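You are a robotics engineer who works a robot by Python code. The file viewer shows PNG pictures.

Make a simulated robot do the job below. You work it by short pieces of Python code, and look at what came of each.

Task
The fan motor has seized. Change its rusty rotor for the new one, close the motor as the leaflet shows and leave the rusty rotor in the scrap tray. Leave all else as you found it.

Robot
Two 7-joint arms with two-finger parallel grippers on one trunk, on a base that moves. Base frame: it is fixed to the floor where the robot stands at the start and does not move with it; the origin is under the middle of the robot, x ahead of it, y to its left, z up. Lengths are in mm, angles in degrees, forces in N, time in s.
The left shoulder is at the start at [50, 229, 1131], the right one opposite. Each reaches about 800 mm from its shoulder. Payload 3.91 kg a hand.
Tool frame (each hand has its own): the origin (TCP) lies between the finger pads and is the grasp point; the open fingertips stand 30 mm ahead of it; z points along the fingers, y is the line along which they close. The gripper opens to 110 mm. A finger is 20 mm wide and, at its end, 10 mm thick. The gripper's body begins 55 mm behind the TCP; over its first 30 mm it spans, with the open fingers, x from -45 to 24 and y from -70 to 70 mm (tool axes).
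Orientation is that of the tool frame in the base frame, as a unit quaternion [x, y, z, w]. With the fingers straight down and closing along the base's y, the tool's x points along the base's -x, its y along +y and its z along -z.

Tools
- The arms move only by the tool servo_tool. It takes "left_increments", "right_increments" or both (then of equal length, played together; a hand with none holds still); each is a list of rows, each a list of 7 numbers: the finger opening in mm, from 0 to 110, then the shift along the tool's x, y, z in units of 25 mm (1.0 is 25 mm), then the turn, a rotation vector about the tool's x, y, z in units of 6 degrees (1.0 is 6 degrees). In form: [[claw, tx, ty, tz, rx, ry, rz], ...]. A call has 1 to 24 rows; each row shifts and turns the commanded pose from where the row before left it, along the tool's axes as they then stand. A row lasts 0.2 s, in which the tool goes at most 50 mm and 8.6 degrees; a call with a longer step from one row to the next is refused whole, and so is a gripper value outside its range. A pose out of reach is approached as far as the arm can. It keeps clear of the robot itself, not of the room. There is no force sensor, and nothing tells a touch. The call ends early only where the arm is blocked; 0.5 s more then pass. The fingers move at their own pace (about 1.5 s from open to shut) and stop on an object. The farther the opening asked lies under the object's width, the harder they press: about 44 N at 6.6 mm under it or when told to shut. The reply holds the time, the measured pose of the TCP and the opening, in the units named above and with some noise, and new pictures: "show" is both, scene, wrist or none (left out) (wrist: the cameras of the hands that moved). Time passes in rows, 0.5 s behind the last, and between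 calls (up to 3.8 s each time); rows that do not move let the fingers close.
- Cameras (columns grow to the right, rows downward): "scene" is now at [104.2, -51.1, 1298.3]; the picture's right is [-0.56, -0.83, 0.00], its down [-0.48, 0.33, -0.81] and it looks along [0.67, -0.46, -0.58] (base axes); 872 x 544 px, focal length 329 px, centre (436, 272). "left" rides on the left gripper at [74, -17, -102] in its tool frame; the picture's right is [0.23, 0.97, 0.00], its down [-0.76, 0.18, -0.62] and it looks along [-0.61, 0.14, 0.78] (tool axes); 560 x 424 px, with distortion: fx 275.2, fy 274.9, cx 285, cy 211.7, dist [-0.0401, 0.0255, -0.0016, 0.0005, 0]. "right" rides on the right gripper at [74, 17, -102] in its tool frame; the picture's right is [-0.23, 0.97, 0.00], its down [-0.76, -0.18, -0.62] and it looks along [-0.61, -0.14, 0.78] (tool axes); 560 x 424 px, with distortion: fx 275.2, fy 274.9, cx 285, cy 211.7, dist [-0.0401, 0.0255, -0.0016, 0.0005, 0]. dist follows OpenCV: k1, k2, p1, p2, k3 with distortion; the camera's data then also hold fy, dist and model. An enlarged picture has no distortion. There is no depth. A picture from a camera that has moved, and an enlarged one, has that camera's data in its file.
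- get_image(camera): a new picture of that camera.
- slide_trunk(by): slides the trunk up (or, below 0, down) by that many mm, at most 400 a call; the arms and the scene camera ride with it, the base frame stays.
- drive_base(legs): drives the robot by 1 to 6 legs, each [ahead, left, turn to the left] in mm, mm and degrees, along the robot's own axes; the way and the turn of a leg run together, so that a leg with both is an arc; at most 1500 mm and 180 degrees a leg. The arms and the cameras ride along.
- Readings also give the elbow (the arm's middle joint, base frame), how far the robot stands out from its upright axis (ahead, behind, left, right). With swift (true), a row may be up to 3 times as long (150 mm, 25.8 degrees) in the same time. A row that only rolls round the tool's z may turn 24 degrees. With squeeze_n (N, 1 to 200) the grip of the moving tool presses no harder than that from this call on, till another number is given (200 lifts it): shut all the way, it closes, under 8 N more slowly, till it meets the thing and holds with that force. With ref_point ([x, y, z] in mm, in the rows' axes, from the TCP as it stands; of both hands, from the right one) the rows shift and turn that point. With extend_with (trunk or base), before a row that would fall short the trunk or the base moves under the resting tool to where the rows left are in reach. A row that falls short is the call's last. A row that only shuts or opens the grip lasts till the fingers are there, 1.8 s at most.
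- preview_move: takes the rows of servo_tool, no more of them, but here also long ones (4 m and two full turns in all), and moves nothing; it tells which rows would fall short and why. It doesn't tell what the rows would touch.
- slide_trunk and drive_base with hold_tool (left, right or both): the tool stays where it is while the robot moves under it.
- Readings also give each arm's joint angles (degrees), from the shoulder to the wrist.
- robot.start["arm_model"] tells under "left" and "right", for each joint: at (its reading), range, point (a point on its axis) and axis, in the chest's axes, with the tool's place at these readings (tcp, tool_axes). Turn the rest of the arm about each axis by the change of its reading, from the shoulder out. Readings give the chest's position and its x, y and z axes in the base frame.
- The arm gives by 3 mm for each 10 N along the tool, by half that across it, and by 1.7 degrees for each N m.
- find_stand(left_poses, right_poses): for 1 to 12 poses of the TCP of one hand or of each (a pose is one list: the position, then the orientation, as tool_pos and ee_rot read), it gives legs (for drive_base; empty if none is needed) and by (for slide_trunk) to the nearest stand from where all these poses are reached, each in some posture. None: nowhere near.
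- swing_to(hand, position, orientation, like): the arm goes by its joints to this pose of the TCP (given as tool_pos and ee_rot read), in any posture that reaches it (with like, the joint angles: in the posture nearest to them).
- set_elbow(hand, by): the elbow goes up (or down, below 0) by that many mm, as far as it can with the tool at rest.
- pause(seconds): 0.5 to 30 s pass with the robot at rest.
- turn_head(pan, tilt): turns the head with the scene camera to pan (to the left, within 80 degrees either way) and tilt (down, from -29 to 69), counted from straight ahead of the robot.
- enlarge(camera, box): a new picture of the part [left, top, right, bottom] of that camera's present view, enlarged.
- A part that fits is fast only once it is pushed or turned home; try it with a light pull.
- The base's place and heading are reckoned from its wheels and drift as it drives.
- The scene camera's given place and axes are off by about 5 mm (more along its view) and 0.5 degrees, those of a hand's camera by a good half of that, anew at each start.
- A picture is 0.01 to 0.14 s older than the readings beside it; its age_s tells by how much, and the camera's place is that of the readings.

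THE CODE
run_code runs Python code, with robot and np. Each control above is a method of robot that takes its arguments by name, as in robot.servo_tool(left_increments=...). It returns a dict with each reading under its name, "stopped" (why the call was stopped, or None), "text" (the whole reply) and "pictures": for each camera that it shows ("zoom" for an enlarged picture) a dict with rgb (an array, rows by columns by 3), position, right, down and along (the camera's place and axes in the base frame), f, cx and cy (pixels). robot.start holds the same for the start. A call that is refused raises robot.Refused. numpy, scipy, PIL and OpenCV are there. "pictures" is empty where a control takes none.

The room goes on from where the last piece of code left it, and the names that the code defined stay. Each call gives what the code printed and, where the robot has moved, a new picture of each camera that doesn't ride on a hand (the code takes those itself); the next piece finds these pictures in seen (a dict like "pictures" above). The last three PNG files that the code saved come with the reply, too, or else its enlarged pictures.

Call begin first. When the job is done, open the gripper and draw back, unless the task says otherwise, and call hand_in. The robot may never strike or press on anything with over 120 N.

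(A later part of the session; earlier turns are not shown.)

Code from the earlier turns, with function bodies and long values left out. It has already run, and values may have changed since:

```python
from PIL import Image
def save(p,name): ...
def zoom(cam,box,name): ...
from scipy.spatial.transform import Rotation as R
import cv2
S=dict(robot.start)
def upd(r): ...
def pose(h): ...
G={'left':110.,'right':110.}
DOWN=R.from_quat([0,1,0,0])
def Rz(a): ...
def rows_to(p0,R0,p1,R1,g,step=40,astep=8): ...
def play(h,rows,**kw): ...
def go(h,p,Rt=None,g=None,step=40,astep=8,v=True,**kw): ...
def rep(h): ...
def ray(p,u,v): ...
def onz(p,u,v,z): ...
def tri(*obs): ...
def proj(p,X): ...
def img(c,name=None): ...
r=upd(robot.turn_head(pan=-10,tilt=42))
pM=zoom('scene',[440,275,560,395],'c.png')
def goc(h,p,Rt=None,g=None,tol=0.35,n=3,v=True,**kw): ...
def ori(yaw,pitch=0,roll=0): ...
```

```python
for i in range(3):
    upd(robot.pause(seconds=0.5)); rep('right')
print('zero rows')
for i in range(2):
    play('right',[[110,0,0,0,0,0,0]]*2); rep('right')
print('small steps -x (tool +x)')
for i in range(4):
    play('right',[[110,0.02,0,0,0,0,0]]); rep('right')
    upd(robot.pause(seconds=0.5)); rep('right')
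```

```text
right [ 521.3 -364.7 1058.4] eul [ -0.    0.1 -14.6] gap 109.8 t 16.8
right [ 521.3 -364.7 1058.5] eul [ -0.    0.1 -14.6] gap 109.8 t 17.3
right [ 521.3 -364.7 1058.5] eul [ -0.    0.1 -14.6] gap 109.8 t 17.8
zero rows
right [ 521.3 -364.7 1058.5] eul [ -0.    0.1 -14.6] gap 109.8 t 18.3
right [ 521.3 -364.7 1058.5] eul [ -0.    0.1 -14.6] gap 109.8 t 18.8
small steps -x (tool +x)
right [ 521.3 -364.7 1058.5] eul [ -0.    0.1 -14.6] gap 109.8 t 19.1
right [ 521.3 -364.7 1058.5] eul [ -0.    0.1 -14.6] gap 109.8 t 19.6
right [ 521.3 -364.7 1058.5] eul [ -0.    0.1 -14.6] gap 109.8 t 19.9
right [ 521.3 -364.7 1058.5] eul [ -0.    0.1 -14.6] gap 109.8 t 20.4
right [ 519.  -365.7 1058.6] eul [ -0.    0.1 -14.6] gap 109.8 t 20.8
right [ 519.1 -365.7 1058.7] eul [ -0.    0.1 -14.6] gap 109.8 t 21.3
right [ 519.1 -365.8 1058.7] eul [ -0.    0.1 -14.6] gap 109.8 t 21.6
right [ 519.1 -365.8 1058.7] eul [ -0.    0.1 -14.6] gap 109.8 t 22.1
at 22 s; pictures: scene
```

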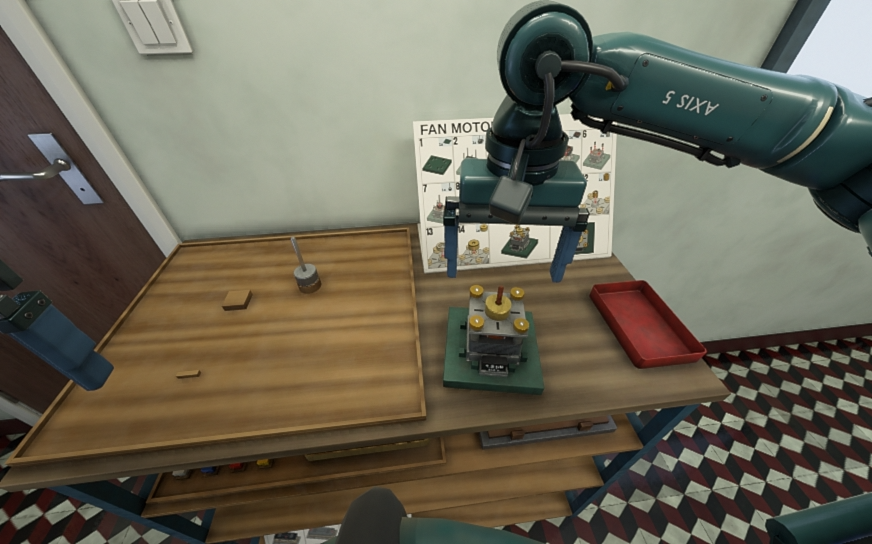

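```python
def mv(h,d,n=1,extra=0):
    p0,R0=pose(h)
    t=R0.inv().apply(np.array(d,float)/n)/25
    return play(h,[[G[h],*t.tolist(),0,0,0]]*n+[[G[h],0,0,0,0,0,0]]*extra)
c=pose('right')[0].copy()
for d in [(0.5,0,0)]*8+[(0,0.5,0)]*8+[(0,0,0.5)]*8:
    mv('right',d,extra=1); c=c+np.array(d)
    print(np.round(c,1),S['right_tool_pos'],S['right_ee_rot'],S['right_joint angles'],S['chest position'])
```

```text
[ 519.6 -365.8 1058.7] [519.1, -365.7, 1058.7] [0.127, 0.992, 0.0, -0.001] [99.6, 40.8, -79.0, 112.4, -76.3, 103.1, -91.5] [126.9, -221.5, 1132.4]
[ 520.1 -365.8 1058.7] [520.4, -366.0, 1059.7] [0.127, 0.992, 0.0, -0.001] [99.6, 40.8, -79.0, 112.2, -76.4, 103.1, -91.7] [127.0, -221.6, 1132.4]
[ 520.6 -365.8 1058.7] [520.3, -365.9, 1059.6] [0.127, 0.992, 0.0, -0.001] [99.5, 40.8, -79.0, 112.2, -76.4, 103.1, -91.7] [127.0, -221.5, 1132.4]
[ 521.1 -365.8 1058.7] [520.3, -365.9, 1059.6] [0.127, 0.992, 0.0, -0.001] [99.5, 40.8, -79.0, 112.2, -76.4, 103.1, -91.7] [126.9, -221.5, 1132.4]
[ 521.6 -365.8 1058.7] [520.3, -365.9, 1059.6] [0.127, 0.992, 0.0, -0.001] [99.5, 40.8, -79.0, 112.2, -76.4, 103.1, -91.7] [126.9, -221.5, 1132.4]
[ 522.1 -365.8 1058.7] [521.3, -363.7, 1059.3] [0.127, 0.992, 0.0, -0.001] [99.5, 40.5, -79.0, 111.9, -76.5, 103.1, -91.8] [127.0, -221.5, 1132.4]
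[ 522.6 -365.8 1058.7] [521.7, -365.4, 1059.0] [0.127, 0.992, 0.0, -0.001] [99.4, 40.6, -79.0, 111.9, -76.6, 103.1, -91.9] [126.9, -221.5, 1132.4]
[ 523.1 -365.8 1058.7] [522.1, -364.6, 1058.3] [0.127, 0.992, 0.0, -0.001] [99.4, 40.6, -79.0, 111.7, -76.6, 103.1, -92.1] [127.0, -221.5, 1132.4]
[ 523.1 -365.3 1058.7] [522.0, -364.5, 1058.2] [0.127, 0.992, 0.0, -0.001] [99.4, 40.6, -79.0, 111.7, -76.6, 103.1, -92.0] [126.9, -221.5, 1132.4]
[ 523.1 -364.8 1058.7] [521.9, -363.7, 1058.0] [0.127, 0.992, 0.0, -0.001] [99.4, 40.4, -79.0, 111.6, -76.7, 103.1, -91.9] [127.0, -221.5, 1132.4]
[ 523.1 -364.3 1058.7] [522.0, -363.7, 1058.0] [0.127, 0.992, 0.0, -0.001] [99.4, 40.4, -79.0, 111.6, -76.7, 103.1, -91.9] [127.0, -221.5, 1132.4]
[ 523.1 -363.8 1058.7] [522.7, -364.8, 1058.6] [0.127, 0.992, 0.0, -0.001] [99.4, 40.3, -79.1, 111.5, -76.7, 103.1, -92.0] [126.9, -221.6, 1132.4]
[ 523.1 -363.3 1058.7] [523.2, -363.8, 1057.4] [0.127, 0.992, 0.0, -0.001] [99.4, 40.1, -79.1, 111.4, -76.7, 103.1, -91.9] [127.0, -221.5, 1132.4]
[ 523.1 -362.8 1058.7] [523.3, -363.7, 1057.4] [0.127, 0.992, 0.0, -0.001] [99.4, 40.1, -79.1, 111.4, -76.7, 103.1, -91.9] [127.0, -221.5, 1132.4]
[ 523.1 -362.3 1058.7] [523.2, -363.7, 1057.4] [0.127, 0.992, 0.0, -0.001] [99.4, 40.1, -79.1, 111.4, -76.7, 103.1, -91.9] [126.9, -221.5, 1132.4]
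[ 523.1 -361.8 1058.7] [522.6, -360.8, 1058.7] [0.127, 0.992, 0.0, -0.001] [99.4, 39.9, -79.1, 111.4, -76.7, 103.0, -91.5] [126.9, -221.6, 1132.4]
[ 523.1 -361.8 1059.2] [522.9, -360.8, 1058.2] [0.127, 0.992, 0.0, -0.001] [99.5, 39.8, -79.0, 111.4, -76.6, 103.1, -91.6] [126.9, -221.5, 1132.4]
[ 523.1 -361.8 1059.7] [522.9, -360.7, 1058.2] [0.127, 0.992, 0.0, -0.001] [99.5, 39.8, -79.0, 111.4, -76.6, 103.1, -91.6] [126.9, -221.5, 1132.4]
[ 523.1 -361.8 1060.2] [522.1, -361.8, 1060.9] [0.127, 0.992, 0.0, -0.001] [99.6, 39.8, -78.9, 111.3, -76.4, 103.2, -91.6] [126.9, -221.5, 1132.4]
[ 523.1 -361.8 1060.7] [522.1, -361.7, 1061.1] [0.127, 0.992, 0.0, -0.001] [99.6, 39.8, -78.9, 111.3, -76.4, 103.3, -91.6] [126.9, -221.5, 1132.4]
[ 523.1 -361.8 1061.2] [523.3, -361.3, 1061.1] [0.127, 0.992, 0.0, -0.001] [99.7, 39.8, -78.8, 111.2, -76.3, 103.4, -91.6] [126.9, -221.5, 1132.4]
[ 523.1 -361.8 1061.7] [523.3, -361.3, 1061.2] [0.127, 0.992, 0.0, -0.001] [99.7, 39.7, -78.8, 111.2, -76.3, 103.4, -91.6] [126.9, -221.5, 1132.4]
[ 523.1 -361.8 1062.2] [522.6, -361.1, 1060.7] [0.127, 0.992, 0.0, -0.001] [99.8, 39.7, -78.8, 111.2, -76.2, 103.5, -91.6] [126.9, -221.5, 1132.4]
[ 523.1 -361.8 1062.7] [522.4, -360.7, 1063.4] [0.127, 0.992, 0.0, 0.0] [101.0, 39.9, -80.3, 111.2, -75.8, 102.4, -91.8] [126.4, -221.9, 1134.4]
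at 35 s; pictures: scene
```

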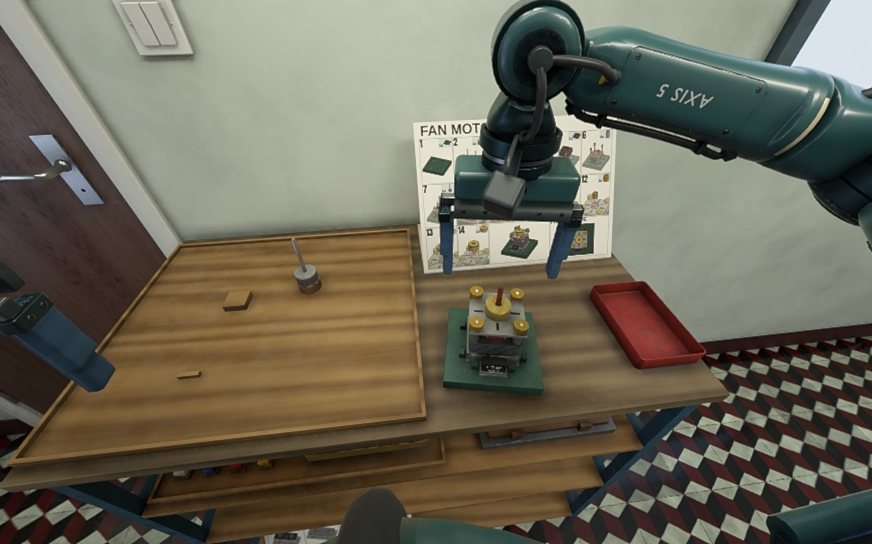

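```python
def zz(cam,box): return robot.enlarge(camera=cam,box=box)['pictures']['zoom']
box=[220,90,350,200]
def gray(p): return cv2.cvtColor(p['rgb'],cv2.COLOR_RGB2GRAY).astype(np.float32)
p_ref=zz('right',box); 
Xc=onz(p_ref,270,240,965)
uv0=proj(p_ref,Xc)[0]
T=gray(p_ref)[140:340,170:370]
def match(p):
    m=cv2.matchTemplate(gray(p),T,cv2.TM_CCOEFF_NORMED); y,x=np.unravel_index(m.argmax(),m.shape)
    dx=(m[y,x-1]-m[y,x+1])/(2*(m[y,x-1]-2*m[y,x]+m[y,x+1]));dy=(m[y-1,x]-m[y+1,x])/(2*(m[y-1,x]-2*m[y,x]+m[y+1,x]))
    return x+dx+100,y+dy+100
c=np.zeros(3);pp0=pose('right')[0]
for d in [(-0.5,0,0)]*8+[(0,-0.5,0)]*8:
    mv('right',d,extra=1); c=c+np.array(d)
    p=zz('right',box); u,v=match(p)
    Xa=onz(p_ref,u,v,965)   # apparent with the ref pose
    print(np.round(c,1),'meas',np.round(pose('right')[0]-pp0,1),'img',np.round(Xc-Xa,2)[:2],'resid with own pose',np.round(onz(p,u,v,965)-Xc,2)[:2])
save(p,'a.png')
```

```text
[-0.5  0.   0. ] meas [ 0.1 -0.2  0.1] img [-0.07 -0.19] resid with own pose [0.04 0.07]
[-1.  0.  0.] meas [ 0.1 -0.2  0. ] img [-0.14 -0.21] resid with own pose [-0.02  0.01]
[-1.5  0.   0. ] meas [-1.1 -0.8 -1.1] img [-1.37  0.17] resid with own pose [-0.95  2.12]
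[-2.  0.  0.] meas [-1.1 -0.9 -1.1] img [-1.4   0.12] resid with own pose [-0.96  2.19]
[-2.5  0.   0. ] meas [-2.   0.4 -0.8] img [-2.21  0.25] resid with own pose [-0.16  2.02]
[-3.  0.  0.] meas [-1.7  0.1 -1.9] img [-3.05  0.38] resid with own pose [-2.41  2.12]
[-3.5  0.   0. ] meas [-1.7  0.1 -1.8] img [-3.02  0.36] resid with own pose [-2.37  2.14]
[-4.  0.  0.] meas [-3.9 -1.6 -0.5] img [-4.1  -0.35] resid with own pose [-2.26  2.13]
[-4.  -0.5  0. ] meas [-3.7 -1.6 -0.5] img [-4.02 -0.39] resid with own pose [-2.32  2.14]
[-4. -1.  0.] meas [-3.7 -1.6 -0.5] img [-4.02 -0.38] resid with own pose [-2.21  2.13]
[-4.  -1.5  0. ] meas [-3.2 -1.  -1.6] img [-4.16 -1.23] resid with own pose [-2.18  0.82]
[-4. -2.  0.] meas [-4.9 -2.2 -1. ] img [-4.34 -2.11] resid with own pose [-2.71  1.36]
[-4.  -2.5  0. ] meas [-4.9 -2.1 -1.1] img [-4.34 -2.08] resid with own pose [-2.66  1.31]
[-4. -3.  0.] meas [-4.5 -4.4 -0.1] img [-4.42 -2.97] resid with own pose [-1.36  2.94]
[-4.  -3.5  0. ] meas [-4.6 -4.4 -0.2] img [-4.49 -2.97] resid with own pose [-1.34  2.94]
[-4. -4.  0.] meas [-4.6 -4.4 -0.2] img [-4.47 -2.95] resid with own pose [-1.37  2.9 ]
at 43 s; pictures: scene, a.png
```

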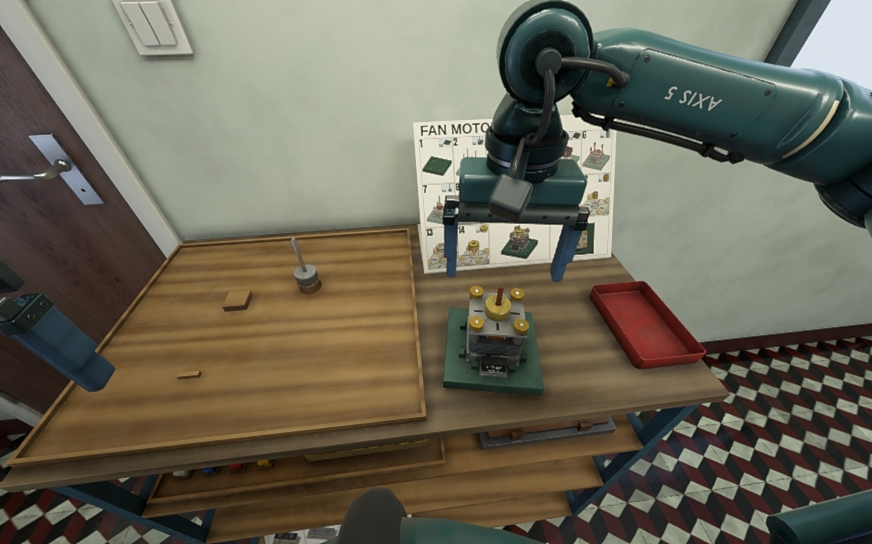

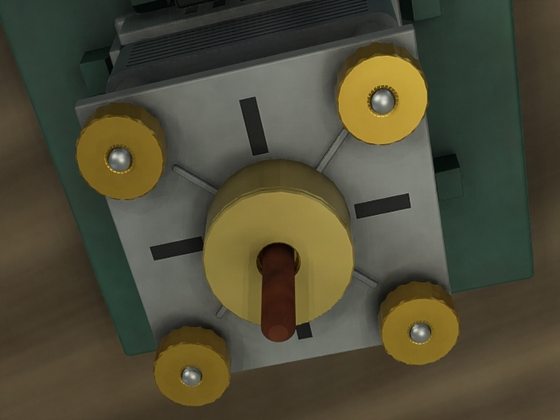

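```python
CMD={h:list(pose(h)) for h in('left','right')}
LOG={'left':[],'right':[]}
def adv(h,rows):
    p,Rc=CMD[h]
    for r in rows:
        p=p+Rc.apply(np.array(r[1:4])*25); Rc=Rc*R.from_rotvec(np.radians(np.array(r[4:7])*6))
    CMD[h]=[p,Rc]
def play(h,rows,log=True,**kw):
    r=None
    for i in range(0,len(rows),24):
        r=upd(robot.servo_tool(**{h+'_increments':rows[i:i+24]},**kw)); adv(h,rows[i:i+24])
        if r['stopped']:
            print('STOPPED',r['stopped']); print(r['text']); raise RuntimeError('stopped')
        if 'short' in r['text']: print(r['text'])
    if log: LOG[h].append((CMD[h][0].copy(),CMD[h][1],*pose(h)))
    return r
def go(h,p=None,Rt=None,g=None,step=40,astep=8,v=True,hold=1,log=True,**kw):
    p0,R0=CMD[h]
    if p is None: p=p0
    if Rt is None: Rt=R0
    if g is not None: G[h]=g
    rows=rows_to(p0,R0,p,Rt,G[h],step,astep)+[[float(G[h]),0,0,0,0,0,0]]*hold
    r=play(h,rows,log=log,**kw)
    if v: rep(h)
    return r
def rep(h):
    p,Rr=pose(h);pc,Rc=CMD[h]
    e=(Rc*DOWN.inv()).as_euler('xyz',degrees=True)
    print(h,'cmd',np.round(pc,1),np.round(e,1),'meas-cmd',np.round(p-pc,1),np.round(np.degrees((Rr*Rc.inv()).as_rotvec()),1),'gap',S[h+'_finger_gap'],'t',S['t'])
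# nominal camera mounts from the given data
def mount_from(p,h):
    pt,Rt=pose(h)
    Rc=R.from_matrix(np.stack([p['right'],p['down'],p['along']],1))
    return Rt.inv().apply(p['position']-pt),Rt.inv()*Rc
def nomR(sg):
    r=np.array([0.226*sg,0.9741,0]);a=np.array([-0.607,0.1412*sg,0.782]);d=np.cross(a,r)
    return R.from_matrix(np.stack([r,d,a],1))
MNT={'right':[np.array([74.,17,-102]),nomR(-1)],'left':[np.array([74.,-17,-102]),nomR(1)]}
def fix(p,h,cmd=None):
    pc,Rc=cmd if cmd is not None else CMD[h]
    q=dict(p);M=(Rc*MNT[h][1]).as_matrix()
    q['position']=pc+Rc.apply(MNT[h][0]);q['right']=M[:,0];q['down']=M[:,1];q['along']=M[:,2];q['cmd']=(pc.copy(),Rc);q['h']=h
    q['given']={k:p[k] for k in('position','right','down','along')} if 'given' not in p else p['given']
    return q
def look(h,X,half=55,name=None):
    # enlarged view about world point X; half = half height in mm
    if h=='scene':
        p=img('scene');W,H=872,544
    else:
        p=fix(dict(f=275.2,fy=274.9,cx=285,cy=211.7,dist=np.array([-0.0401,0.0255,-0.0016,0.0005,0]),position=0,right=0,down=0,along=0),h);W,H=560,424
    u,v=proj(p,X)[0]; dist=(np.array(X)-p['position'])@p['along']
    hh=half*p['f']/dist; hw=hh*W/H
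    u=np.clip(u,hw,W-hw);v=np.clip(v,hh,H-hh)
    q=zz(h,[int(round(u-hw)),int(round(v-hh)),int(round(u+hw)),int(round(v+hh))])
    if h!='scene': q=fix(q,h)
    if name: save(q,name)
    return q
def sheet(ps,name,cols=2):
    ims=[p['rgb'] if isinstance(p,dict) else p for p in ps]
    H=max(i.shape[0] for i in ims);W=max(i.shape[1] for i in ims)
    rows=(len(ims)+cols-1)//cols
    out=np.zeros((rows*H,cols*W,3),np.uint8)
    for k,i in enumerate(ims): out[(k//cols)*H:(k//cols)*H+i.shape[0],(k%cols)*W:(k%cols)*W+i.shape[1]]=i
    Image.fromarray(out).save(name)
M0=np.array([522,-370,960.])
V=[]
for pos,o in [([520,-368,1045],ori(-15)),([490,-368,1050],ori(-15)),([520,-368,1100],ori(-15)),([520,-368,1050],ori(30)),([520,-368,1050],ori(-60)),([520,-368,1050],ori(-105))]:
    go('right',pos,o,hold=2); print(S['right_joint angles'])
    V.append(look('right',M0,60))
sheet(V,'a.png',3)
```

```text
right cmd [ 520. -368. 1045.] [  0.   0. -15.] meas-cmd [1.1 0.9 0.5] [-0.1  0.1 -0.2] gap 109.8 t 43.9
[98.8, 41.8, -81.1, 113.4, -77.8, 100.8, -91.6]
right cmd [ 490. -368. 1050.] [  0.   0. -15.] meas-cmd [ 2.5  0.5 -1.4] [ 0.   0.  -0.2] gap 109.8 t 44.7
[101.6, 43.5, -81.2, 118.8, -74.3, 100.4, -87.5]
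right cmd [ 520. -368. 1100.] [  0.   0. -15.] meas-cmd [1.8 0.2 0.2] [-0.1  0.1 -0.2] gap 109.8 t 45.6
[107.2, 40.2, -81.4, 108.7, -70.6, 104.1, -93.0]
right cmd [ 520. -368. 1050.] [ 0.  0. 30.] meas-cmd [ 0.8  1.2 -1.6] [-0.1  0.1 -0.3] gap 109.8 t 47.3
[99.2, 41.6, -80.8, 113.1, -77.4, 101.4, -136.5]
right cmd [ 520. -368. 1050.] [  0.   0. -60.] meas-cmd [ 1.8  0.  -1.8] [ 0.1  0.4 -0.2] gap 109.8 t 50.2
[105.2, 42.1, -87.4, 112.8, -74.3, 97.4, -47.8]
right cmd [ 520. -368. 1050.] [   0.    0. -105.] meas-cmd [ 1.8  0.  -1.3] [-0.2  0.1 -0.4] gap 109.8 t 51.9
[108.1, 42.0, -91.0, 112.9, -73.2, 95.2, -3.2]
at 52 s; pictures: scene, a.png
```

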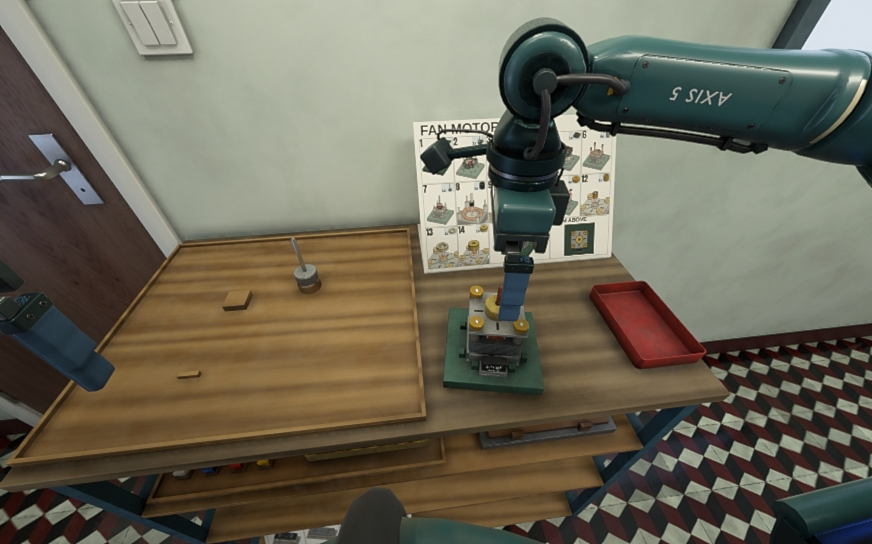

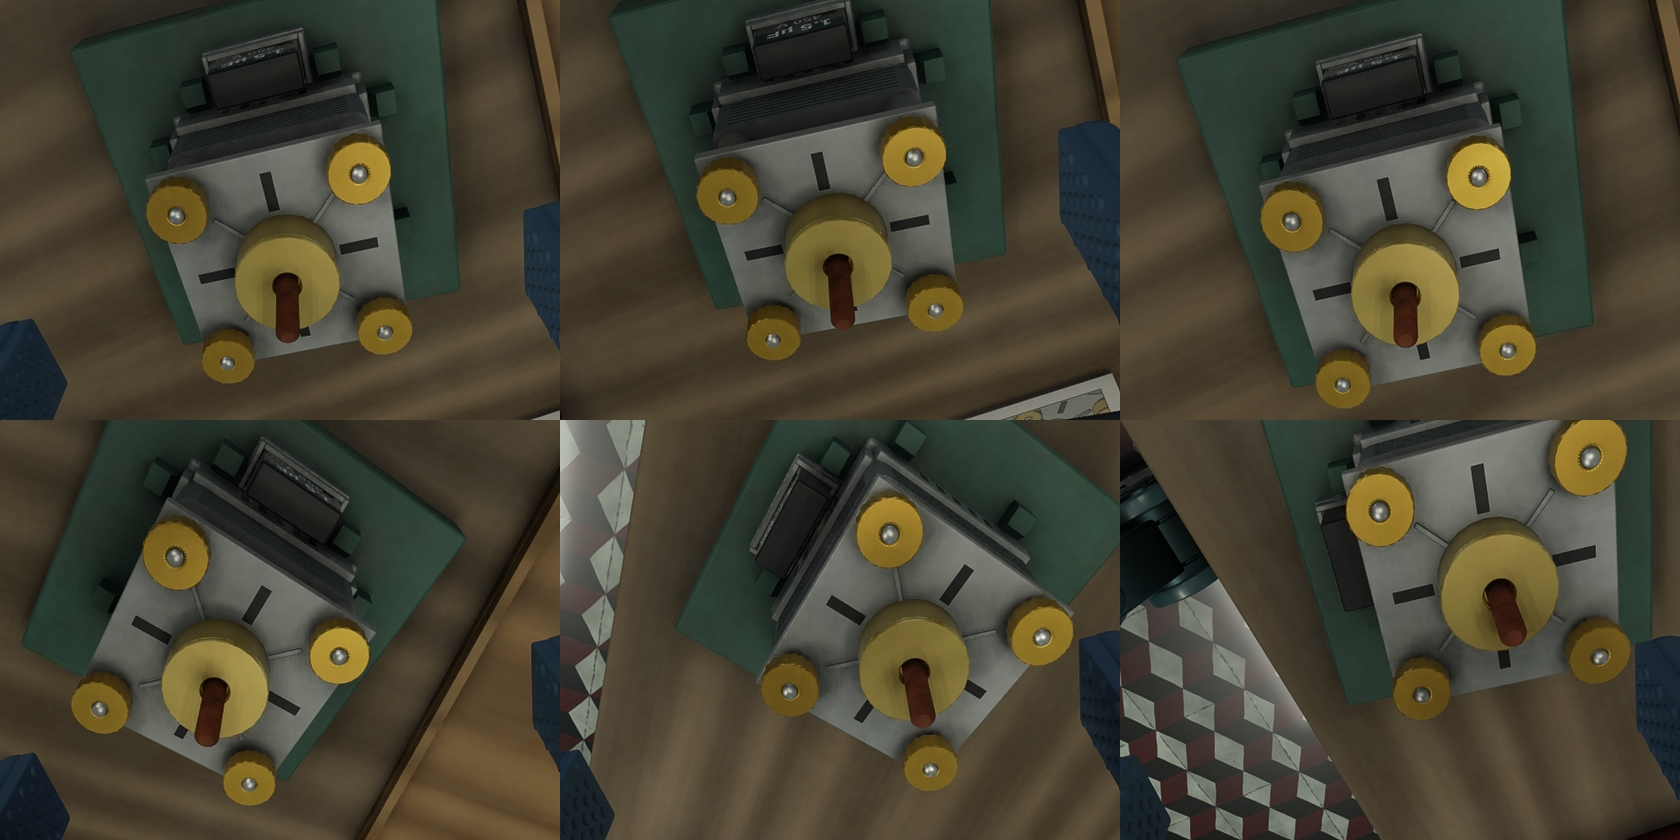

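```python
from scipy.optimize import least_squares
from scipy import ndimage as ndi
def dome(p,u,v,rad=16):
    im=p['rgb'].astype(float);u=int(u);v=int(v)
    w=im[v-rad:v+rad+1,u-rad:u+rad+1]
    m=(w[...,2]/(w[...,0]+1))>0.62
    lab,n=ndi.label(m); 
    l=lab[rad,rad] or np.bincount(lab[lab>0]).argmax()
    m=ndi.binary_fill_holes(lab==l); y,x=ndi.center_of_mass(m)
    return u-rad+x,v-rad+y
def slot(p,u,v,rad=28):
    g=gray(p);u=int(u);v=int(v);w=g[v-rad:v+rad+1,u-rad:u+rad+1]
    th=(g[v-1:v+2,u-1:u+2].mean()+np.median(w))/2
    lab,n=ndi.label(w<th);m=lab==lab[rad,rad];y,x=ndi.center_of_mass(m)
    return u-rad+x,v-rad+y
clk=[dict(FL=(359,173),FR=(176,215),BL=(384,332),BR=(227,363),sF=(269,191),sL=(359,245),sR=(217,276)),
dict(FL=(354,157),FR=(168,197),BL=(376,310),BR=(213,340),sF=(260,171),sL=(350,222),sR=(203,254)),
dict(FL=(358,176),FR=(172,221),BL=(387,350),BR=(222,384),sF=(267,199),sL=(360,258),sR=(212,293)),
dict(FL=(339,236),FR=(175,136),BL=(249,364),BR=(99,288),sF=(258,184),sR=(151,209)),
dict(FL=(328,114),FR=(229,271),BL=(481,216),BR=(370,350),sF=(286,191),sL=(397,165)),
dict(FL=(259,91),FR=(301,274),BL=(470,37),BR=(480,237),sL=(360,69))]
OBS=[]
for p,c in zip(V,clk):
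    for k,(u,v) in c.items():
        uv=slot(p,u,v) if k[0]=='s' else dome(p,u,v)
        if np.hypot(uv[0]-u,uv[1]-v)>3: print('big',k,u,v,uv)
        OBS.append((p,k,uv))
def BA(OBS,hands,fixed={},sig=(3,0.4)):
    names=sorted({k for p,k,uv in OBS if k not in fixed})
    X0={k:tri(*[(p,*uv) for p,kk,uv in OBS if kk==k])[0] for k in names}
    NOM={'right':[np.array([74.,17,-102]),nomR(-1)],'left':[np.array([74.,-17,-102]),nomR(1)]}
    def setm(x):
        for i,h in enumerate(hands):
            MNT[h]=[NOM[h][0]+x[6*i:6*i+3],NOM[h][1]*R.from_rotvec(np.radians(x[6*i+3:6*i+6]))]
    n0=6*len(hands)
    def res(x):
        setm(x);out=[];cache={}
        for p,k,uv in OBS:
            if id(p) not in cache: cache[id(p)]=fix(p,p['h'],p['cmd'])
            X=fixed[k] if k in fixed else x[n0+3*names.index(k):][:3]
            out+=list(proj(cache[id(p)],X)[0]-uv)
        for i in range(len(hands)): out+=list(x[6*i:6*i+3]/sig[0])+list(x[6*i+3:6*i+6]/sig[1])
        return np.array(out)
    s=least_squares(res,np.concatenate([np.zeros(n0)]+[X0[k] for k in names]))
    rr=res(s.x)
    print('mount',np.round(s.x[:n0],2),'rms px',np.sqrt((rr[:-n0]**2).mean()))
    return {k:s.x[n0+3*i:][:3] for i,k in enumerate(names)},rr[:-n0].reshape(-1,2)
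P,rr=BA(OBS,['right'])
for k in P: print(k,np.round(P[k],2))
for i,p in enumerate(V): print(i,np.round(np.mean([r for r,o in zip(rr,OBS) if o[0] is p],0),2),p['f'])
```

```text
big sF 269 191 (np.float64(271.4190600522193), np.float64(201.5939947780679))
big sR 217 276 (np.float64(221.71189979123173), np.float64(270.50939457202503))
big sF 260 171 (np.float64(262.98074745186864), np.float64(182.92525481313703))
big sR 203 254 (np.float64(211.921568627451), np.float64(245.79901960784315))
big sF 267 199 (np.float64(269.2521847690387), np.float64(208.21972534332085))
big sR 212 293 (np.float64(216.61870503597123), np.float64(286.2428057553957))
big sF 258 184 (np.float64(248.54191263282172), np.float64(193.35655253837072))
big sR 151 209 (np.float64(160.35117493472586), np.float64(214.38250652741516))
mount [11.38  4.58  0.   -1.49 -0.05  1.01] rms px 1.4080796536973585
BL [ 595.53 -359.98  924.9 ]
BR [ 578.26 -422.68  924.16]
FL [ 533.44 -342.62  923.08]
FR [ 515.75 -405.02  922.93]
sF [ 530.94 -375.43  912.54]
sL [ 563.66 -355.68  910.26]
sR [ 546.49 -405.59  912.97]
0 [ 0.71 -1.45] 675.3
1 [0.   1.27] 743.0
2 [0.18 0.73] 825.3
3 [-0.46 -0.3 ] 683.3
4 [-0.78 -0.74] 687.7
5 [0.29 0.25] 687.4
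at 52 s; pictures: none, as the robot has not moved
```

```python
def slot(p,u,v,rad=28):
    g=cv2.GaussianBlur(gray(p),(0,0),0.7);u=int(round(u));v=int(round(v));w=g[v-rad:v+rad+1,u-rad:u+rad+1]
    c=g[v-1:v+2,u-1:u+2].mean(); th=c+0.4*(np.percentile(g[v-12:v+13,u-12:u+13],65)-c)
    lab,n=ndi.label(w<th);m=lab==lab[rad,rad];y,x=ndi.center_of_mass(m)
    return u-rad+x,v-rad+y
M0=np.array([540,-378,935.])
V2=[]
for pos,o in [([530,-320,1050],ori(-15)),([530,-430,1050],ori(-15)),([480,-360,1045],ori(-15,-18)),([550,-378,1055],ori(-15,15)),([535,-410,1050],ori(-15,0,18)),([540,-345,1050],ori(-15,0,-18))]:
    go('right',pos,o,hold=2); print(S['right_joint angles'])
    V2.append(look('right',M0,65))
sheet(V2,'a.png',3)
```

```text
right cmd [ 530. -320. 1050.] [  0.   0. -15.] meas-cmd [1.2 0.9 0.7] [-0.3  0.2 -0.2] gap 109.8 t 54.8
[102.7, 32.5, -84.6, 107.2, -76.0, 98.8, -88.7]
right cmd [ 530. -430. 1050.] [  0.   0. -15.] meas-cmd [-0.1  1.4  0. ] [-0.3  0.2 -0.3] gap 109.8 t 56.0
[102.1, 51.2, -83.8, 112.8, -76.7, 101.7, -101.5]
right cmd [ 480. -360. 1045.] [  0. -18. -15.] meas-cmd [-0.6 -1.3 -0.3] [-0.4 -0.2  0. ] gap 109.8 t 57.1
[106.2, 41.6, -85.3, 132.0, -88.2, 98.5, -75.5]
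right cmd [ 550. -378. 1055.] [ -0.  15. -15.] meas-cmd [-0.2 -0.8  0.5] [0.  0.3 0.1] gap 109.8 t 58.7
[100.5, 38.7, -84.6, 95.3, -65.4, 105.2, -103.7]
right cmd [ 535. -410. 1050.] [ 18.   0. -15.] meas-cmd [ 1.1 -0.3 -0.1] [-0.1 -0.  -0.2] gap 109.8 t 60.0
[96.8, 58.4, -78.4, 115.8, -74.3, 86.8, -105.2]
right cmd [ 540. -345. 1050.] [-18.   0. -15.] meas-cmd [1.5 0.1 0.4] [-0.2  0.2 -0.3] gap 109.8 t 61.6
[110.2, 25.7, -97.2, 99.5, -72.5, 107.0, -92.6]
at 62 s; pictures: scene, a.png
```

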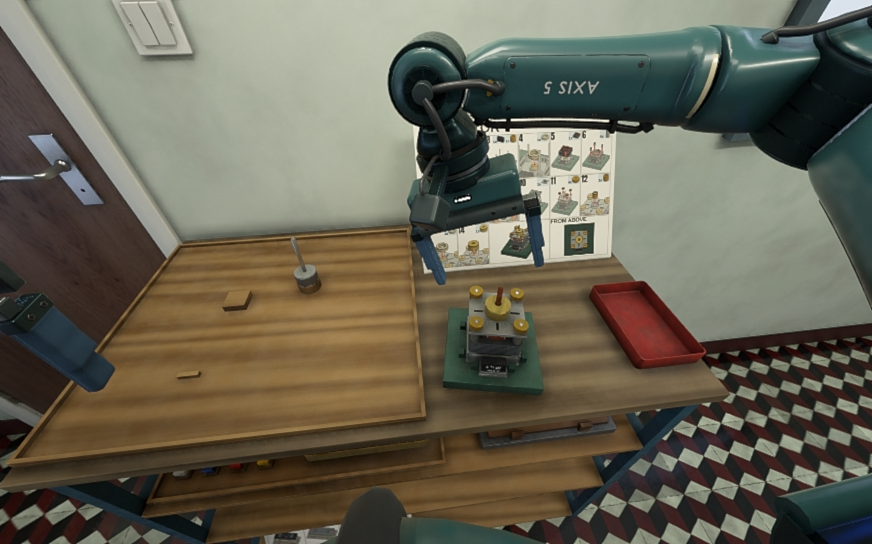

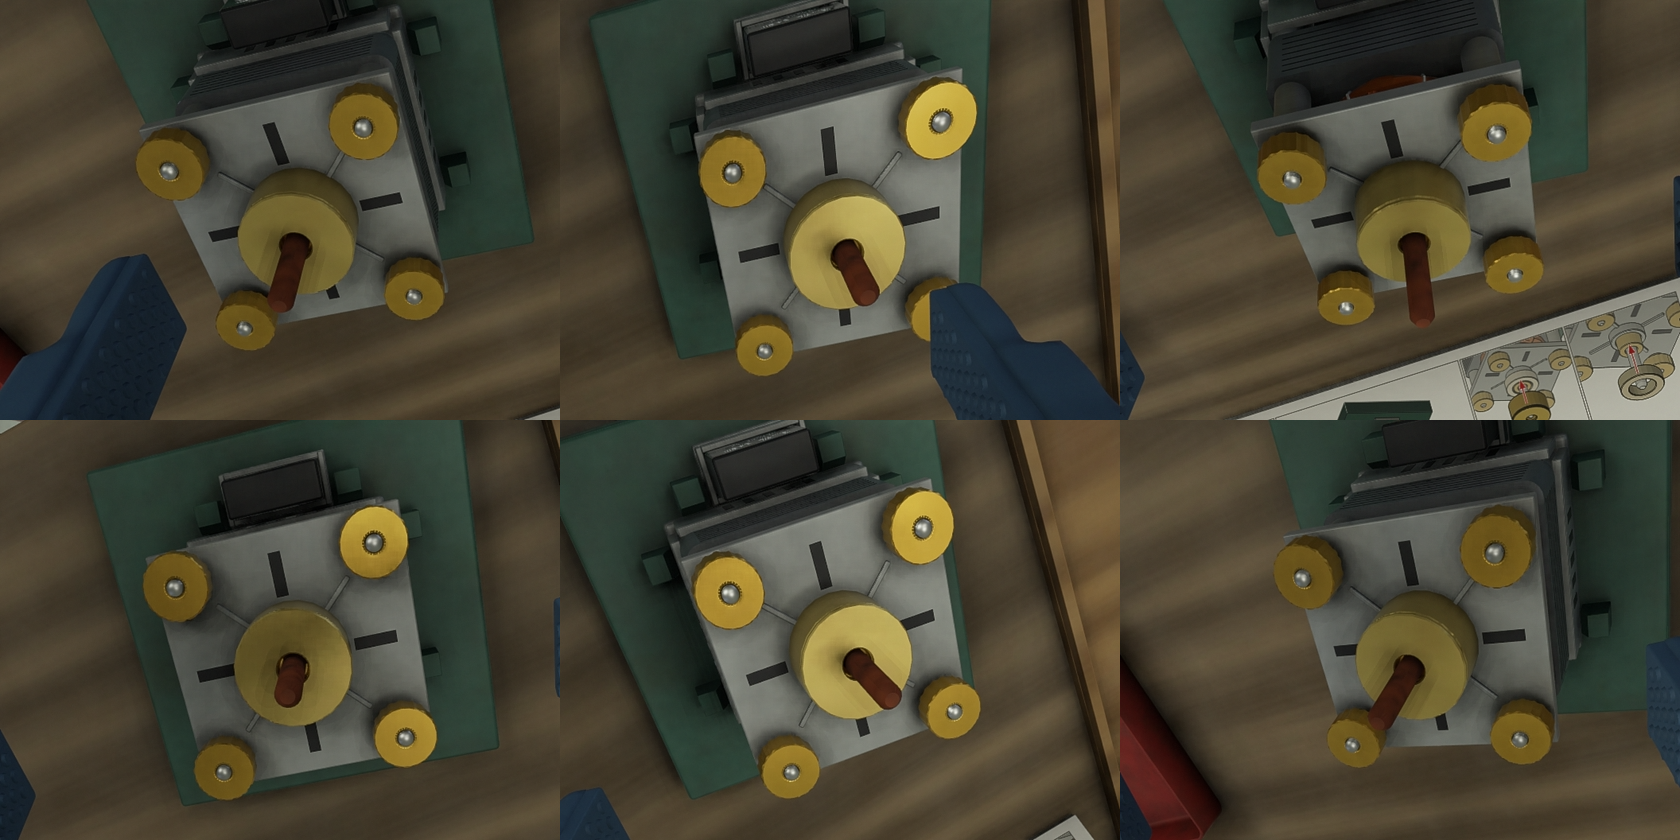

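```python
clk2=[dict(FL=(363,127),FR=(169,171),BL=(413,296),BR=(244,327),sF=(275,143),sL=(381,201)),
dict(FL=(381,120),FR=(173,173),BR=(205,351),sF=(268,150),sL=(360,216),sR=(199,254)),
dict(FL=(376,133),FR=(172,179),BL=(395,274),BR=(226,307),sF=(271,138),sL=(369,186),sR=(212,220)),
dict(FL=(373,122),FR=(174,167),BL=(405,317),BR=(223,352),sF=(277,153),sL=(375,219),sR=(215,254)),
dict(FL=(362,107),FR=(171,173),BL=(394,291),BR=(231,352),sF=(260,144),sR=(207,253)),
dict(FL=(374,132),FR=(182,158),BL=(400,319),BR=(232,325),sF=(288,143),sL=(384,216))]
OBS=[]
for p,c in zip(V+V2,clk+clk2):
    for k,(u,v) in c.items():
        uv=slot(p,u,v) if k[0]=='s' else dome(p,u,v)
        if np.hypot(uv[0]-u,uv[1]-v)>2.5: print('big',k,u,v,uv); uv=(u,v)
        OBS.append((p,k,uv))
P,rr=BA(OBS,['right'])
for k in P: print(k,np.round(P[k],2))
for i,p in enumerate(V+V2): print(i,np.round(np.mean([r for r,o in zip(rr,OBS) if o[0] is p],0),2),p['f'])
L=LOG['right']
print(np.mean([l[2]-l[0] for l in L],0),np.mean([np.degrees((l[3]*l[1].inv()).as_rotvec()) for l in L],0))
```

```text
big sF 260 171 (np.float64(263.7251612903226), np.float64(182.12129032258065))
big sR 203 254 (np.float64(209.86008230452674), np.float64(247.52469135802468))
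big sF 267 199 (np.float64(269.6455882352941), np.float64(206.3926470588235))
big sR 212 293 (np.float64(214.63738738738738), np.float64(288.65765765765764))
big sF 258 184 (np.float64(248.7157490396927), np.float64(193.32266325224072))
big sR 151 209 (np.float64(159.04923076923077), np.float64(213.63846153846154))
big sR 199 254 (np.float64(208.64370860927153), np.float64(248.7841059602649))
big sF 271 138 (np.float64(275.3033573141487), np.float64(149.257793764988))
big sR 212 220 (np.float64(221.8013029315961), np.float64(212.1840390879479))
big sR 207 253 (np.float64(215.9973821989529), np.float64(248.12434554973822))
mount [ 6.99  0.72 -4.68 -0.77  0.69  0.37] rms px 1.7733613335640426
BL [ 593.02 -359.14  934.26]
BR [ 577.05 -420.19  933.41]
FL [ 532.3  -343.12  933.34]
FR [ 516.15 -403.92  932.81]
sF [ 528.49 -374.52  919.51]
sL [ 561.91 -355.17  920.53]
sR [ 547.69 -408.02  920.24]
0 [ 1.84 -1.67] 675.3
1 [1.63 3.51] 743.0
2 [0.8  0.37] 825.3
3 [0.19 0.05] 683.3
4 [-0.98 -2.03] 687.7
5 [0.71 0.61] 687.4
6 [ 0.74 -2.68] 781.4
7 [ 0.94 -1.52] 679.0
8 [-2.85 -0.55] 783.5
9 [-1.25 -0.29] 767.5
10 [0.17 3.83] 716.6
11 [-1.54  0.19] 731.7
[ 1.05833333  0.23333333 -0.35      ] [-0.15630259  0.11724513 -0.19495209]
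at 62 s; pictures: none, as the robot has not moved
```

```python
OBS=[]
for p,c in zip(V+V2,clk+clk2):
    for k,(u,v) in c.items():
        if k[0]=='s': 
            uv=slot(p,u,v)
            if np.hypot(uv[0]-u,uv[1]-v)>2.5: uv=(u,v)
        else: uv=dome(p,u,v)
        OBS.append((p,k,uv))
VV=V+V2
for p,l in zip(VV,LOG['right']): p['meas']=(l[2],l[3]); p['cmd0']=(l[0],l[1])
def givenpose(p):
    g=p['given'];Rc=R.from_matrix(np.stack([g['right'],g['down'],g['along']],1));Rt=Rc*nomR(-1).inv()
    return (g['position']-Rt.apply([74.,17,-102]),Rt)
for mode in ('cmd','meas','cmdpos_measrot','given','cmdpos_givenrot'):
    for p in VV:
        p['cmd']={'cmd':p['cmd0'],'meas':p['meas'],'cmdpos_measrot':(p['cmd0'][0],p['meas'][1]),'given':givenpose(p),'cmdpos_givenrot':(p['cmd0'][0],givenpose(p)[1])}[mode]
    print(mode);P,rr=BA(OBS,['right'])
    print({k:np.round(P[k],1).tolist() for k in ('FL','BR')})
for p in VV:
    p['cmd']=p['cmd0']; g=givenpose(p)
    print(np.round(g[0]-p['cmd0'][0],1),np.round(p['meas'][0]-p['cmd0'][0],1),np.round(np.degrees((g[1]*p['cmd0'][1].inv()).as_rotvec()),2),np.round(np.degrees((p['meas'][1]*p['cmd0'][1].inv()).as_rotvec()),2),p['cx'],p['cy'])
```

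```text
cmd
mount [ 6.99  0.72 -4.68 -0.77  0.69  0.37] rms px 1.7733613335640426
{'FL': [532.3, -343.1, 933.3], 'BR': [577.1, -420.2, 933.4]}
meas
mount [ 3.87 -0.54 -6.01 -0.07  0.52  1.  ] rms px 1.7116971951092126
{'FL': [533.5, -343.8, 934.2], 'BR': [576.7, -421.0, 933.9]}
cmdpos_measrot
mount [ 7.4   0.3  -5.91 -0.83  0.78  0.48] rms px 1.7701265538097337
{'FL': [532.2, -343.5, 934.4], 'BR': [576.4, -420.6, 935.0]}
given
mount [ 4.37  0.36 -0.47 -0.42  0.39  0.46] rms px 1.819287579112272
{'FL': [531.9, -344.4, 932.8], 'BR': [574.9, -420.2, 933.2]}
cmdpos_givenrot
mount [ 7.38 -0.25 -5.39 -0.82  0.89  0.48] rms px 1.7476524477777986
{'FL': [532.0, -343.6, 934.2], 'BR': [576.2, -420.7, 934.8]}
[-0.3 -0.3  0. ] [1.1 0.9 0.5] [ 0.02  0.15 -0.26] [-0.1   0.13 -0.17] 282.7 401.6
[ 2.5 -1.2  0.3] [ 2.5  0.5 -1.4] [-0.07  0.06 -0.38] [ 0.    0.   -0.17] 233.4 340.0
[ 0.9  0.2 -0.4] [1.8 0.2 0.2] [-0.08  0.14 -0.27] [-0.1   0.13 -0.17] 281.7 521.1
[ 1.2  1.3 -1.4] [ 0.8  1.2 -1.6] [-0.1   0.11 -0.42] [-0.14  0.08 -0.34] 287.7 416.4
[ 0.5 -0.1 -0.1] [ 1.8  0.  -1.8] [-0.03  0.31 -0.31] [ 0.07  0.36 -0.16] 273.9 413.9
[ 0.8 -1.1  0.2] [ 1.8  0.  -1.3] [-0.29  0.11 -0.47] [-0.23  0.11 -0.44] 270.0 418.9
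[ 0.5  1.1 -0.7] [1.2 0.9 0.7] [-0.46  0.19 -0.23] [-0.33  0.16 -0.17] 435.7 349.7
[-0.2  2.9 -0.8] [-0.1  1.4  0. ] [-0.28  0.26 -0.33] [-0.33  0.16 -0.29] 127.6 483.5
[-0.7  0.6 -0.2] [-0.6 -1.3 -0.3] [-0.44 -0.06 -0.13] [-0.45 -0.16  0.04] 274.3 398.9
[ 1.2 -0.6 -0.2] [-0.2 -0.8  0.5] [ 0.08  0.31 -0.07] [0.04 0.29 0.05] 280.2 396.5
[ 1.1 -0.6  0.8] [ 1.1 -0.3 -0.1] [-0.13 -0.04 -0.4 ] [-0.12 -0.01 -0.25] 306.7 455.5
[-0.7 -0.2 -0.2] [1.5 0.1 0.4] [-0.2   0.16 -0.23] [-0.2   0.17 -0.26] 265.3 432.2
at 62 s; pictures: none, as the robot has not moved
```

```python
BIAS={'right':np.array([0.8,0.2,-0.3]),'left':np.zeros(3)}
def ravg(a,b): return a*R.from_rotvec((a.inv()*b).as_rotvec()/2)
for p in VV:
    g=givenpose(p)
    p['cmd']=(0.5*(p['cmd0'][0]+BIAS['right'])+0.25*p['meas'][0]+0.25*g[0],ravg(g[1],p['meas'][1]))
P,rr=BA(OBS,['right'])
for k in P: print(k,np.round(P[k],2))
go('right',[553,-382,1050],ori(-15),g=30,hold=0)
def grip(h,g,**kw):
    G[h]=g; r=play(h,[[float(g),0,0,0,0,0,0]],log=False,**kw); return r
grip('right',30);upd(robot.pause(seconds=0.5));rep('right')
F30=zz('right',[220,110,370,222])
grip('right',0);upd(robot.pause(seconds=0.5));rep('right')
F0=zz('right',[220,110,370,222])
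def toolcam(p,h):
    q=dict(p);M=MNT[h][1].as_matrix();q['position']=MNT[h][0];q['right']=M[:,0];q['down']=M[:,1];q['along']=M[:,2];return q
def draw(p,pts,col=(255,0,0),rad=3):
    im=p['rgb'].copy()
    for u,v in pts: cv2.circle(im,(int(round(u)),int(round(v))),rad,col,1)
    return im
a=draw(F30,proj(toolcam(F30,'right'),[[x,y,z] for x in(-10,10) for y in(-15,15) for z in(30,0)]))
b=draw(F0,proj(toolcam(F0,'right'),[[x,y,z] for x in(-10,10) for y in(-10,0,10) for z in(30,)]))
sheet([a,b],'a.png')
print(F30['f'],F30['cx'],F30['cy'])
```

```text
mount [ 5.69  0.05 -4.3  -0.54  0.63  0.6 ] rms px 1.0106516086400934
BL [ 593.01 -360.18  934.46]
BR [ 576.44 -420.5   934.08]
FL [ 532.8  -343.75  933.72]
FR [ 516.19 -403.93  933.63]
sF [ 528.59 -374.86  920.34]
sL [ 561.95 -355.93  920.96]
sR [ 547.3  -408.22  921.45]
right cmd [ 553. -382. 1050.] [  0.   0. -15.] meas-cmd [-0.2 -0.5  1.6] [-0.2 -0.1 -0.1] gap 35.7 t 62.6
right cmd [ 553. -382. 1050.] [  0.   0. -15.] meas-cmd [-0.2 -0.4  1.2] [-0.4 -0.1 -0.2] gap 29.7 t 63.4
right cmd [ 553. -382. 1050.] [  0.   0. -15.] meas-cmd [-0.2 -0.4  1.2] [-0.4 -0.1 -0.2] gap 0.1 t 64.7
1021.2 242.7 380.7
at 65 s; pictures: scene, a.png
```

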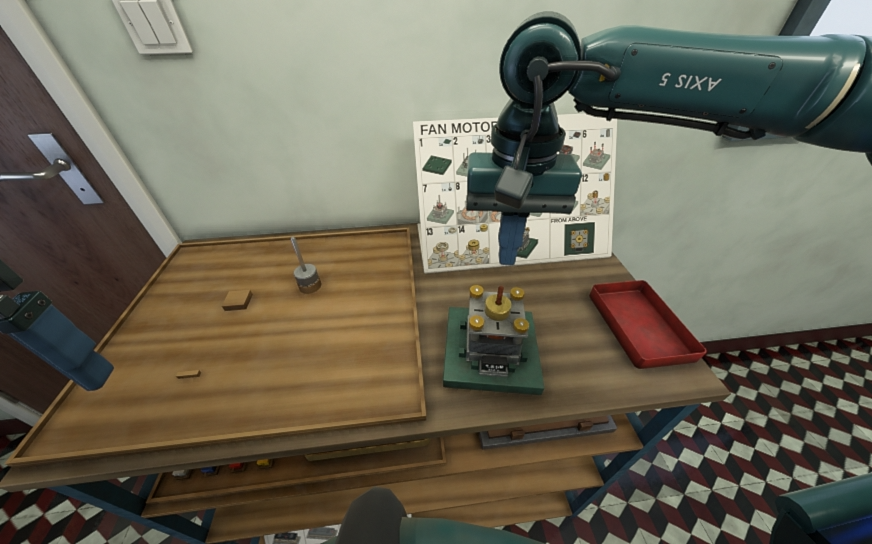

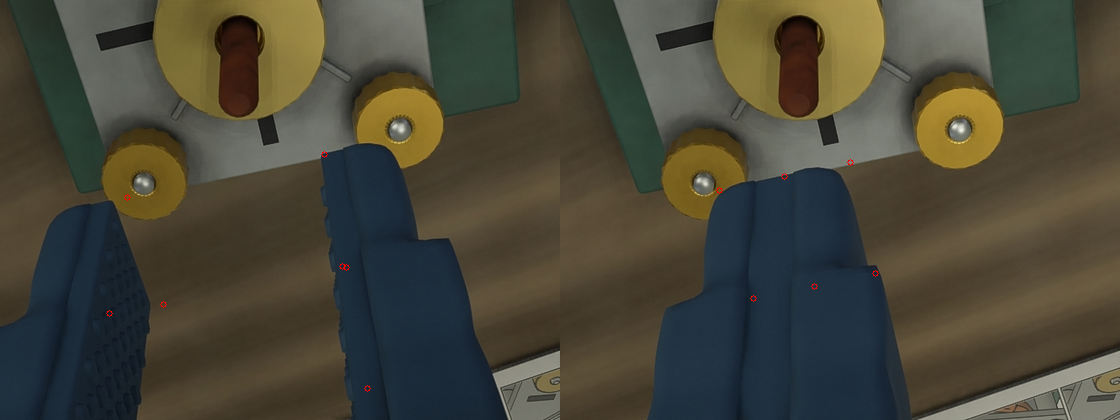

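```python
grip('right',110);upd(robot.pause(seconds=0.5));rep('right')
F110a=zz('right',[140,150,240,225]);F110b=zz('right',[340,110,440,185])
a=draw(F110a,proj(toolcam(F110a,'right'),[[x,y,z] for x in(-10,10) for y in(-55,55) for z in(30,)]),rad=5)
b=draw(F110b,proj(toolcam(F110b,'right'),[[x,y,z] for x in(-10,10) for y in(-55,55) for z in(30,)]),rad=5)
sheet([a,b],'a.png')
```

```text
right cmd [ 553. -382. 1050.] [  0.   0. -15.] meas-cmd [-0.2 -0.4  1.2] [-0.4 -0.1 -0.2] gap 110.0 t 67.0
at 67 s; pictures: scene, a.png
```

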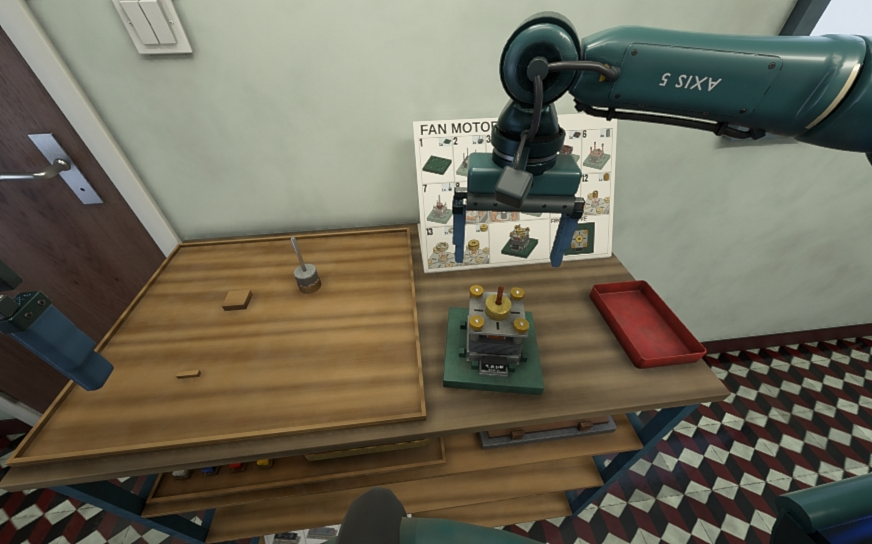

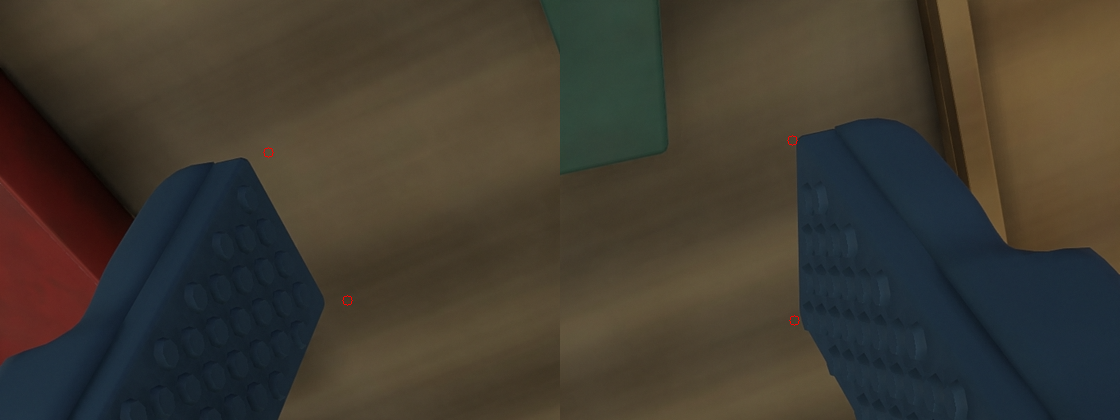

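```python
FING={'right':[(F110a,1,-1,110,(246,158)),(F110a,-1,-1,110,(326,302)),(F110b,1,1,110,(238,137)),(F110b,-1,1,110,(242,324)),
 (F30,1,-1,29.8,(110,201)),(F30,1,1,29.8,(322,153)),(F30,-1,-1,29.8,(150,305)),(F0,1,0,0,(214,177))]}
NOM={'right':[np.array([74.,17,-102]),nomR(-1)],'left':[np.array([74.,-17,-102]),nomR(1)]}
def BA2(OBS,h,fixed={},sig=(3,0.4),wf=0.7):
    names=sorted({k for p,k,uv in OBS if k not in fixed})
    X0={k:tri(*[(p,*uv) for p,kk,uv in OBS if kk==k])[0] for k in names}
    def res(x):
        MNT[h]=[NOM[h][0]+x[:3],NOM[h][1]*R.from_rotvec(np.radians(x[3:6]))]
        out=[];cache={}
        for p,k,uv in OBS:
            if id(p) not in cache: cache[id(p)]=fix(p,p['h'],p['cmd'])
            X=fixed[k] if k in fixed else x[9+3*names.index(k):][:3]
            out+=list((proj(cache[id(p)],X)[0]-uv)/2)
        n=len(out)
        for p,sx,sy,g,uv in FING[h]:
            out+=list(wf*(proj(toolcam(p,h),[sx*(10+x[6]),sy*(g/2+x[7]),30+x[8]])[0]-uv))
        out+=list(x[:3]/sig[0])+list(x[3:6]/sig[1])+list(x[6:9]/np.array([0.5,1,0.5]))
        return np.array(out)
    s=least_squares(res,np.concatenate([np.zeros(9)]+[X0[k] for k in names]))
    rr=res(s.x);n=2*len(OBS)
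    print('mount',np.round(s.x[:9],2),'rms px',2*np.sqrt((rr[:n]**2).mean()),'finger',np.round(rr[n:-9]/wf,1))
    return {k:s.x[9+3*i:][:3] for i,k in enumerate(names)}
P=BA2(OBS,'right')
for k in P: print(k,np.round(P[k],2))
C=np.mean([P[k] for k in('FL','FR','BL','BR')],0);print(C)
for a,b in(('FL','FR'),('BL','BR'),('BL','FL'),('BR','FR')):
    d=P[a]-P[b];print(a,b,np.linalg.norm(d),np.degrees(np.arctan2(d[1],d[0])))
VV=[fix(p,'right',p['cmd']) for p in VV]
# shaft tip, plate corners, base corner
print('tip',tri((VV[0],287,333),(VV[1],283,321),(VV[6],280,301),(VV[7],307,295),(VV[8],302,316),(VV[9],288,275),(VV[10],330,278),(VV[5],394,216)))
print('plate FR',tri((VV[0],147,180),(VV[6],141,133),(VV[8],132,131),(VV[11],165,117)))
print('plate FL',tri((VV[0],383,123),(VV[1],376,107),(VV[8],401,68),(VV[10],373,61)))
print('base BL',tri((VV[0],459,289),(VV[1],446,253),(VV[2],473,323),(VV[6],533,241),(VV[9],498,328),(VV[8],468,169)))
```

```text
mount [ 4.4   2.74 -3.45 -0.46  0.01  0.37 -0.01  1.15 -0.25] rms px 1.1253541913076721 finger [-1.3 -2.4  0.5  1.8  0.1  1.6 -1.5 -2.9  1.2 -1.   1.3  1.  -0.4  2.3
  1.6  0.4]
BL [ 592.78 -360.35  934.02]
BR [ 576.2  -420.41  933.96]
FL [ 532.94 -343.83  933.36]
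FR [ 516.24 -403.74  933.66]
sF [ 528.58 -374.89  920.2 ]
sL [ 561.91 -356.2   920.39]
sR [ 547.1  -408.19  921.51]
[ 554.54151682 -382.08280781  933.75049394]
FL FR 62.193845475398724 74.43022138741773
BL BR 62.31347840272886 74.56672208158163
BL FL 62.0888975727693 -15.4285367996344
BR FR 62.23439034759146 -15.539465644680451
tip (array([ 554.6, -382.2,  970.3]), [0.52, 0.72, 0.17, 0.46, 0.26, 0.59, 0.49, 0.47])
plate FR (array([ 505.5, -411. ,  918.6]), [0.38, 0.73, 0.13, 0.54])
plate FL (array([ 526.6, -331.3,  919.6]), [0.11, 0.82, 0.15, 0.88])
base BL (array([ 646.6, -330.1,  842.9]), [0.49, 0.78, 0.74, 0.67, 0.52, 0.62])
at 67 s; pictures: none, as the robot has not moved
```

```python
YAW=-15.5
CX=np.array([554.5,-382.1])
def mpt(a,b,z):  # motor frame -> base
    return np.array([*CX,0])+Rz(YAW).apply([a,b,z])
STUD={'FL':mpt(-31.1,31.1,0),'FR':mpt(-31.1,-31.1,0),'BL':mpt(31.1,31.1,0),'BR':mpt(31.1,-31.1,0)}
def circ(c,z,d,n=48):
    t=np.linspace(0,2*np.pi,n,endpoint=False);return np.stack([c[0]+d/2*np.cos(t),c[1]+d/2*np.sin(t),np.full(n,z)],1)
def over(p,curves,scale=2,cols=[(255,0,0),(0,255,255),(255,0,255),(0,255,0),(80,120,255)]):
    im=cv2.resize(p['rgb'],None,fx=scale,fy=scale,interpolation=cv2.INTER_CUBIC)
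    for i,c in enumerate(curves):
        for u,v in proj(p,c):
            if np.isfinite(u) and abs(u)<1e4 and abs(v)<1e4: cv2.circle(im,(int(round((u+.5)*scale-.5)),int(round((v+.5)*scale-.5))),1,cols[i%len(cols)],-1)
    return im
cv=[circ(CX,940,35),circ(CX,921,35),circ(STUD['FL'],931,20),circ(STUD['FL'],921,20),circ(STUD['FR'],931,20),circ(CX,940,8)]
sheet([over(VV[8],cv),over(VV[9],cv)],'a.png')
```

```text
at 67 s; pictures: none, as the robot has not moved
```

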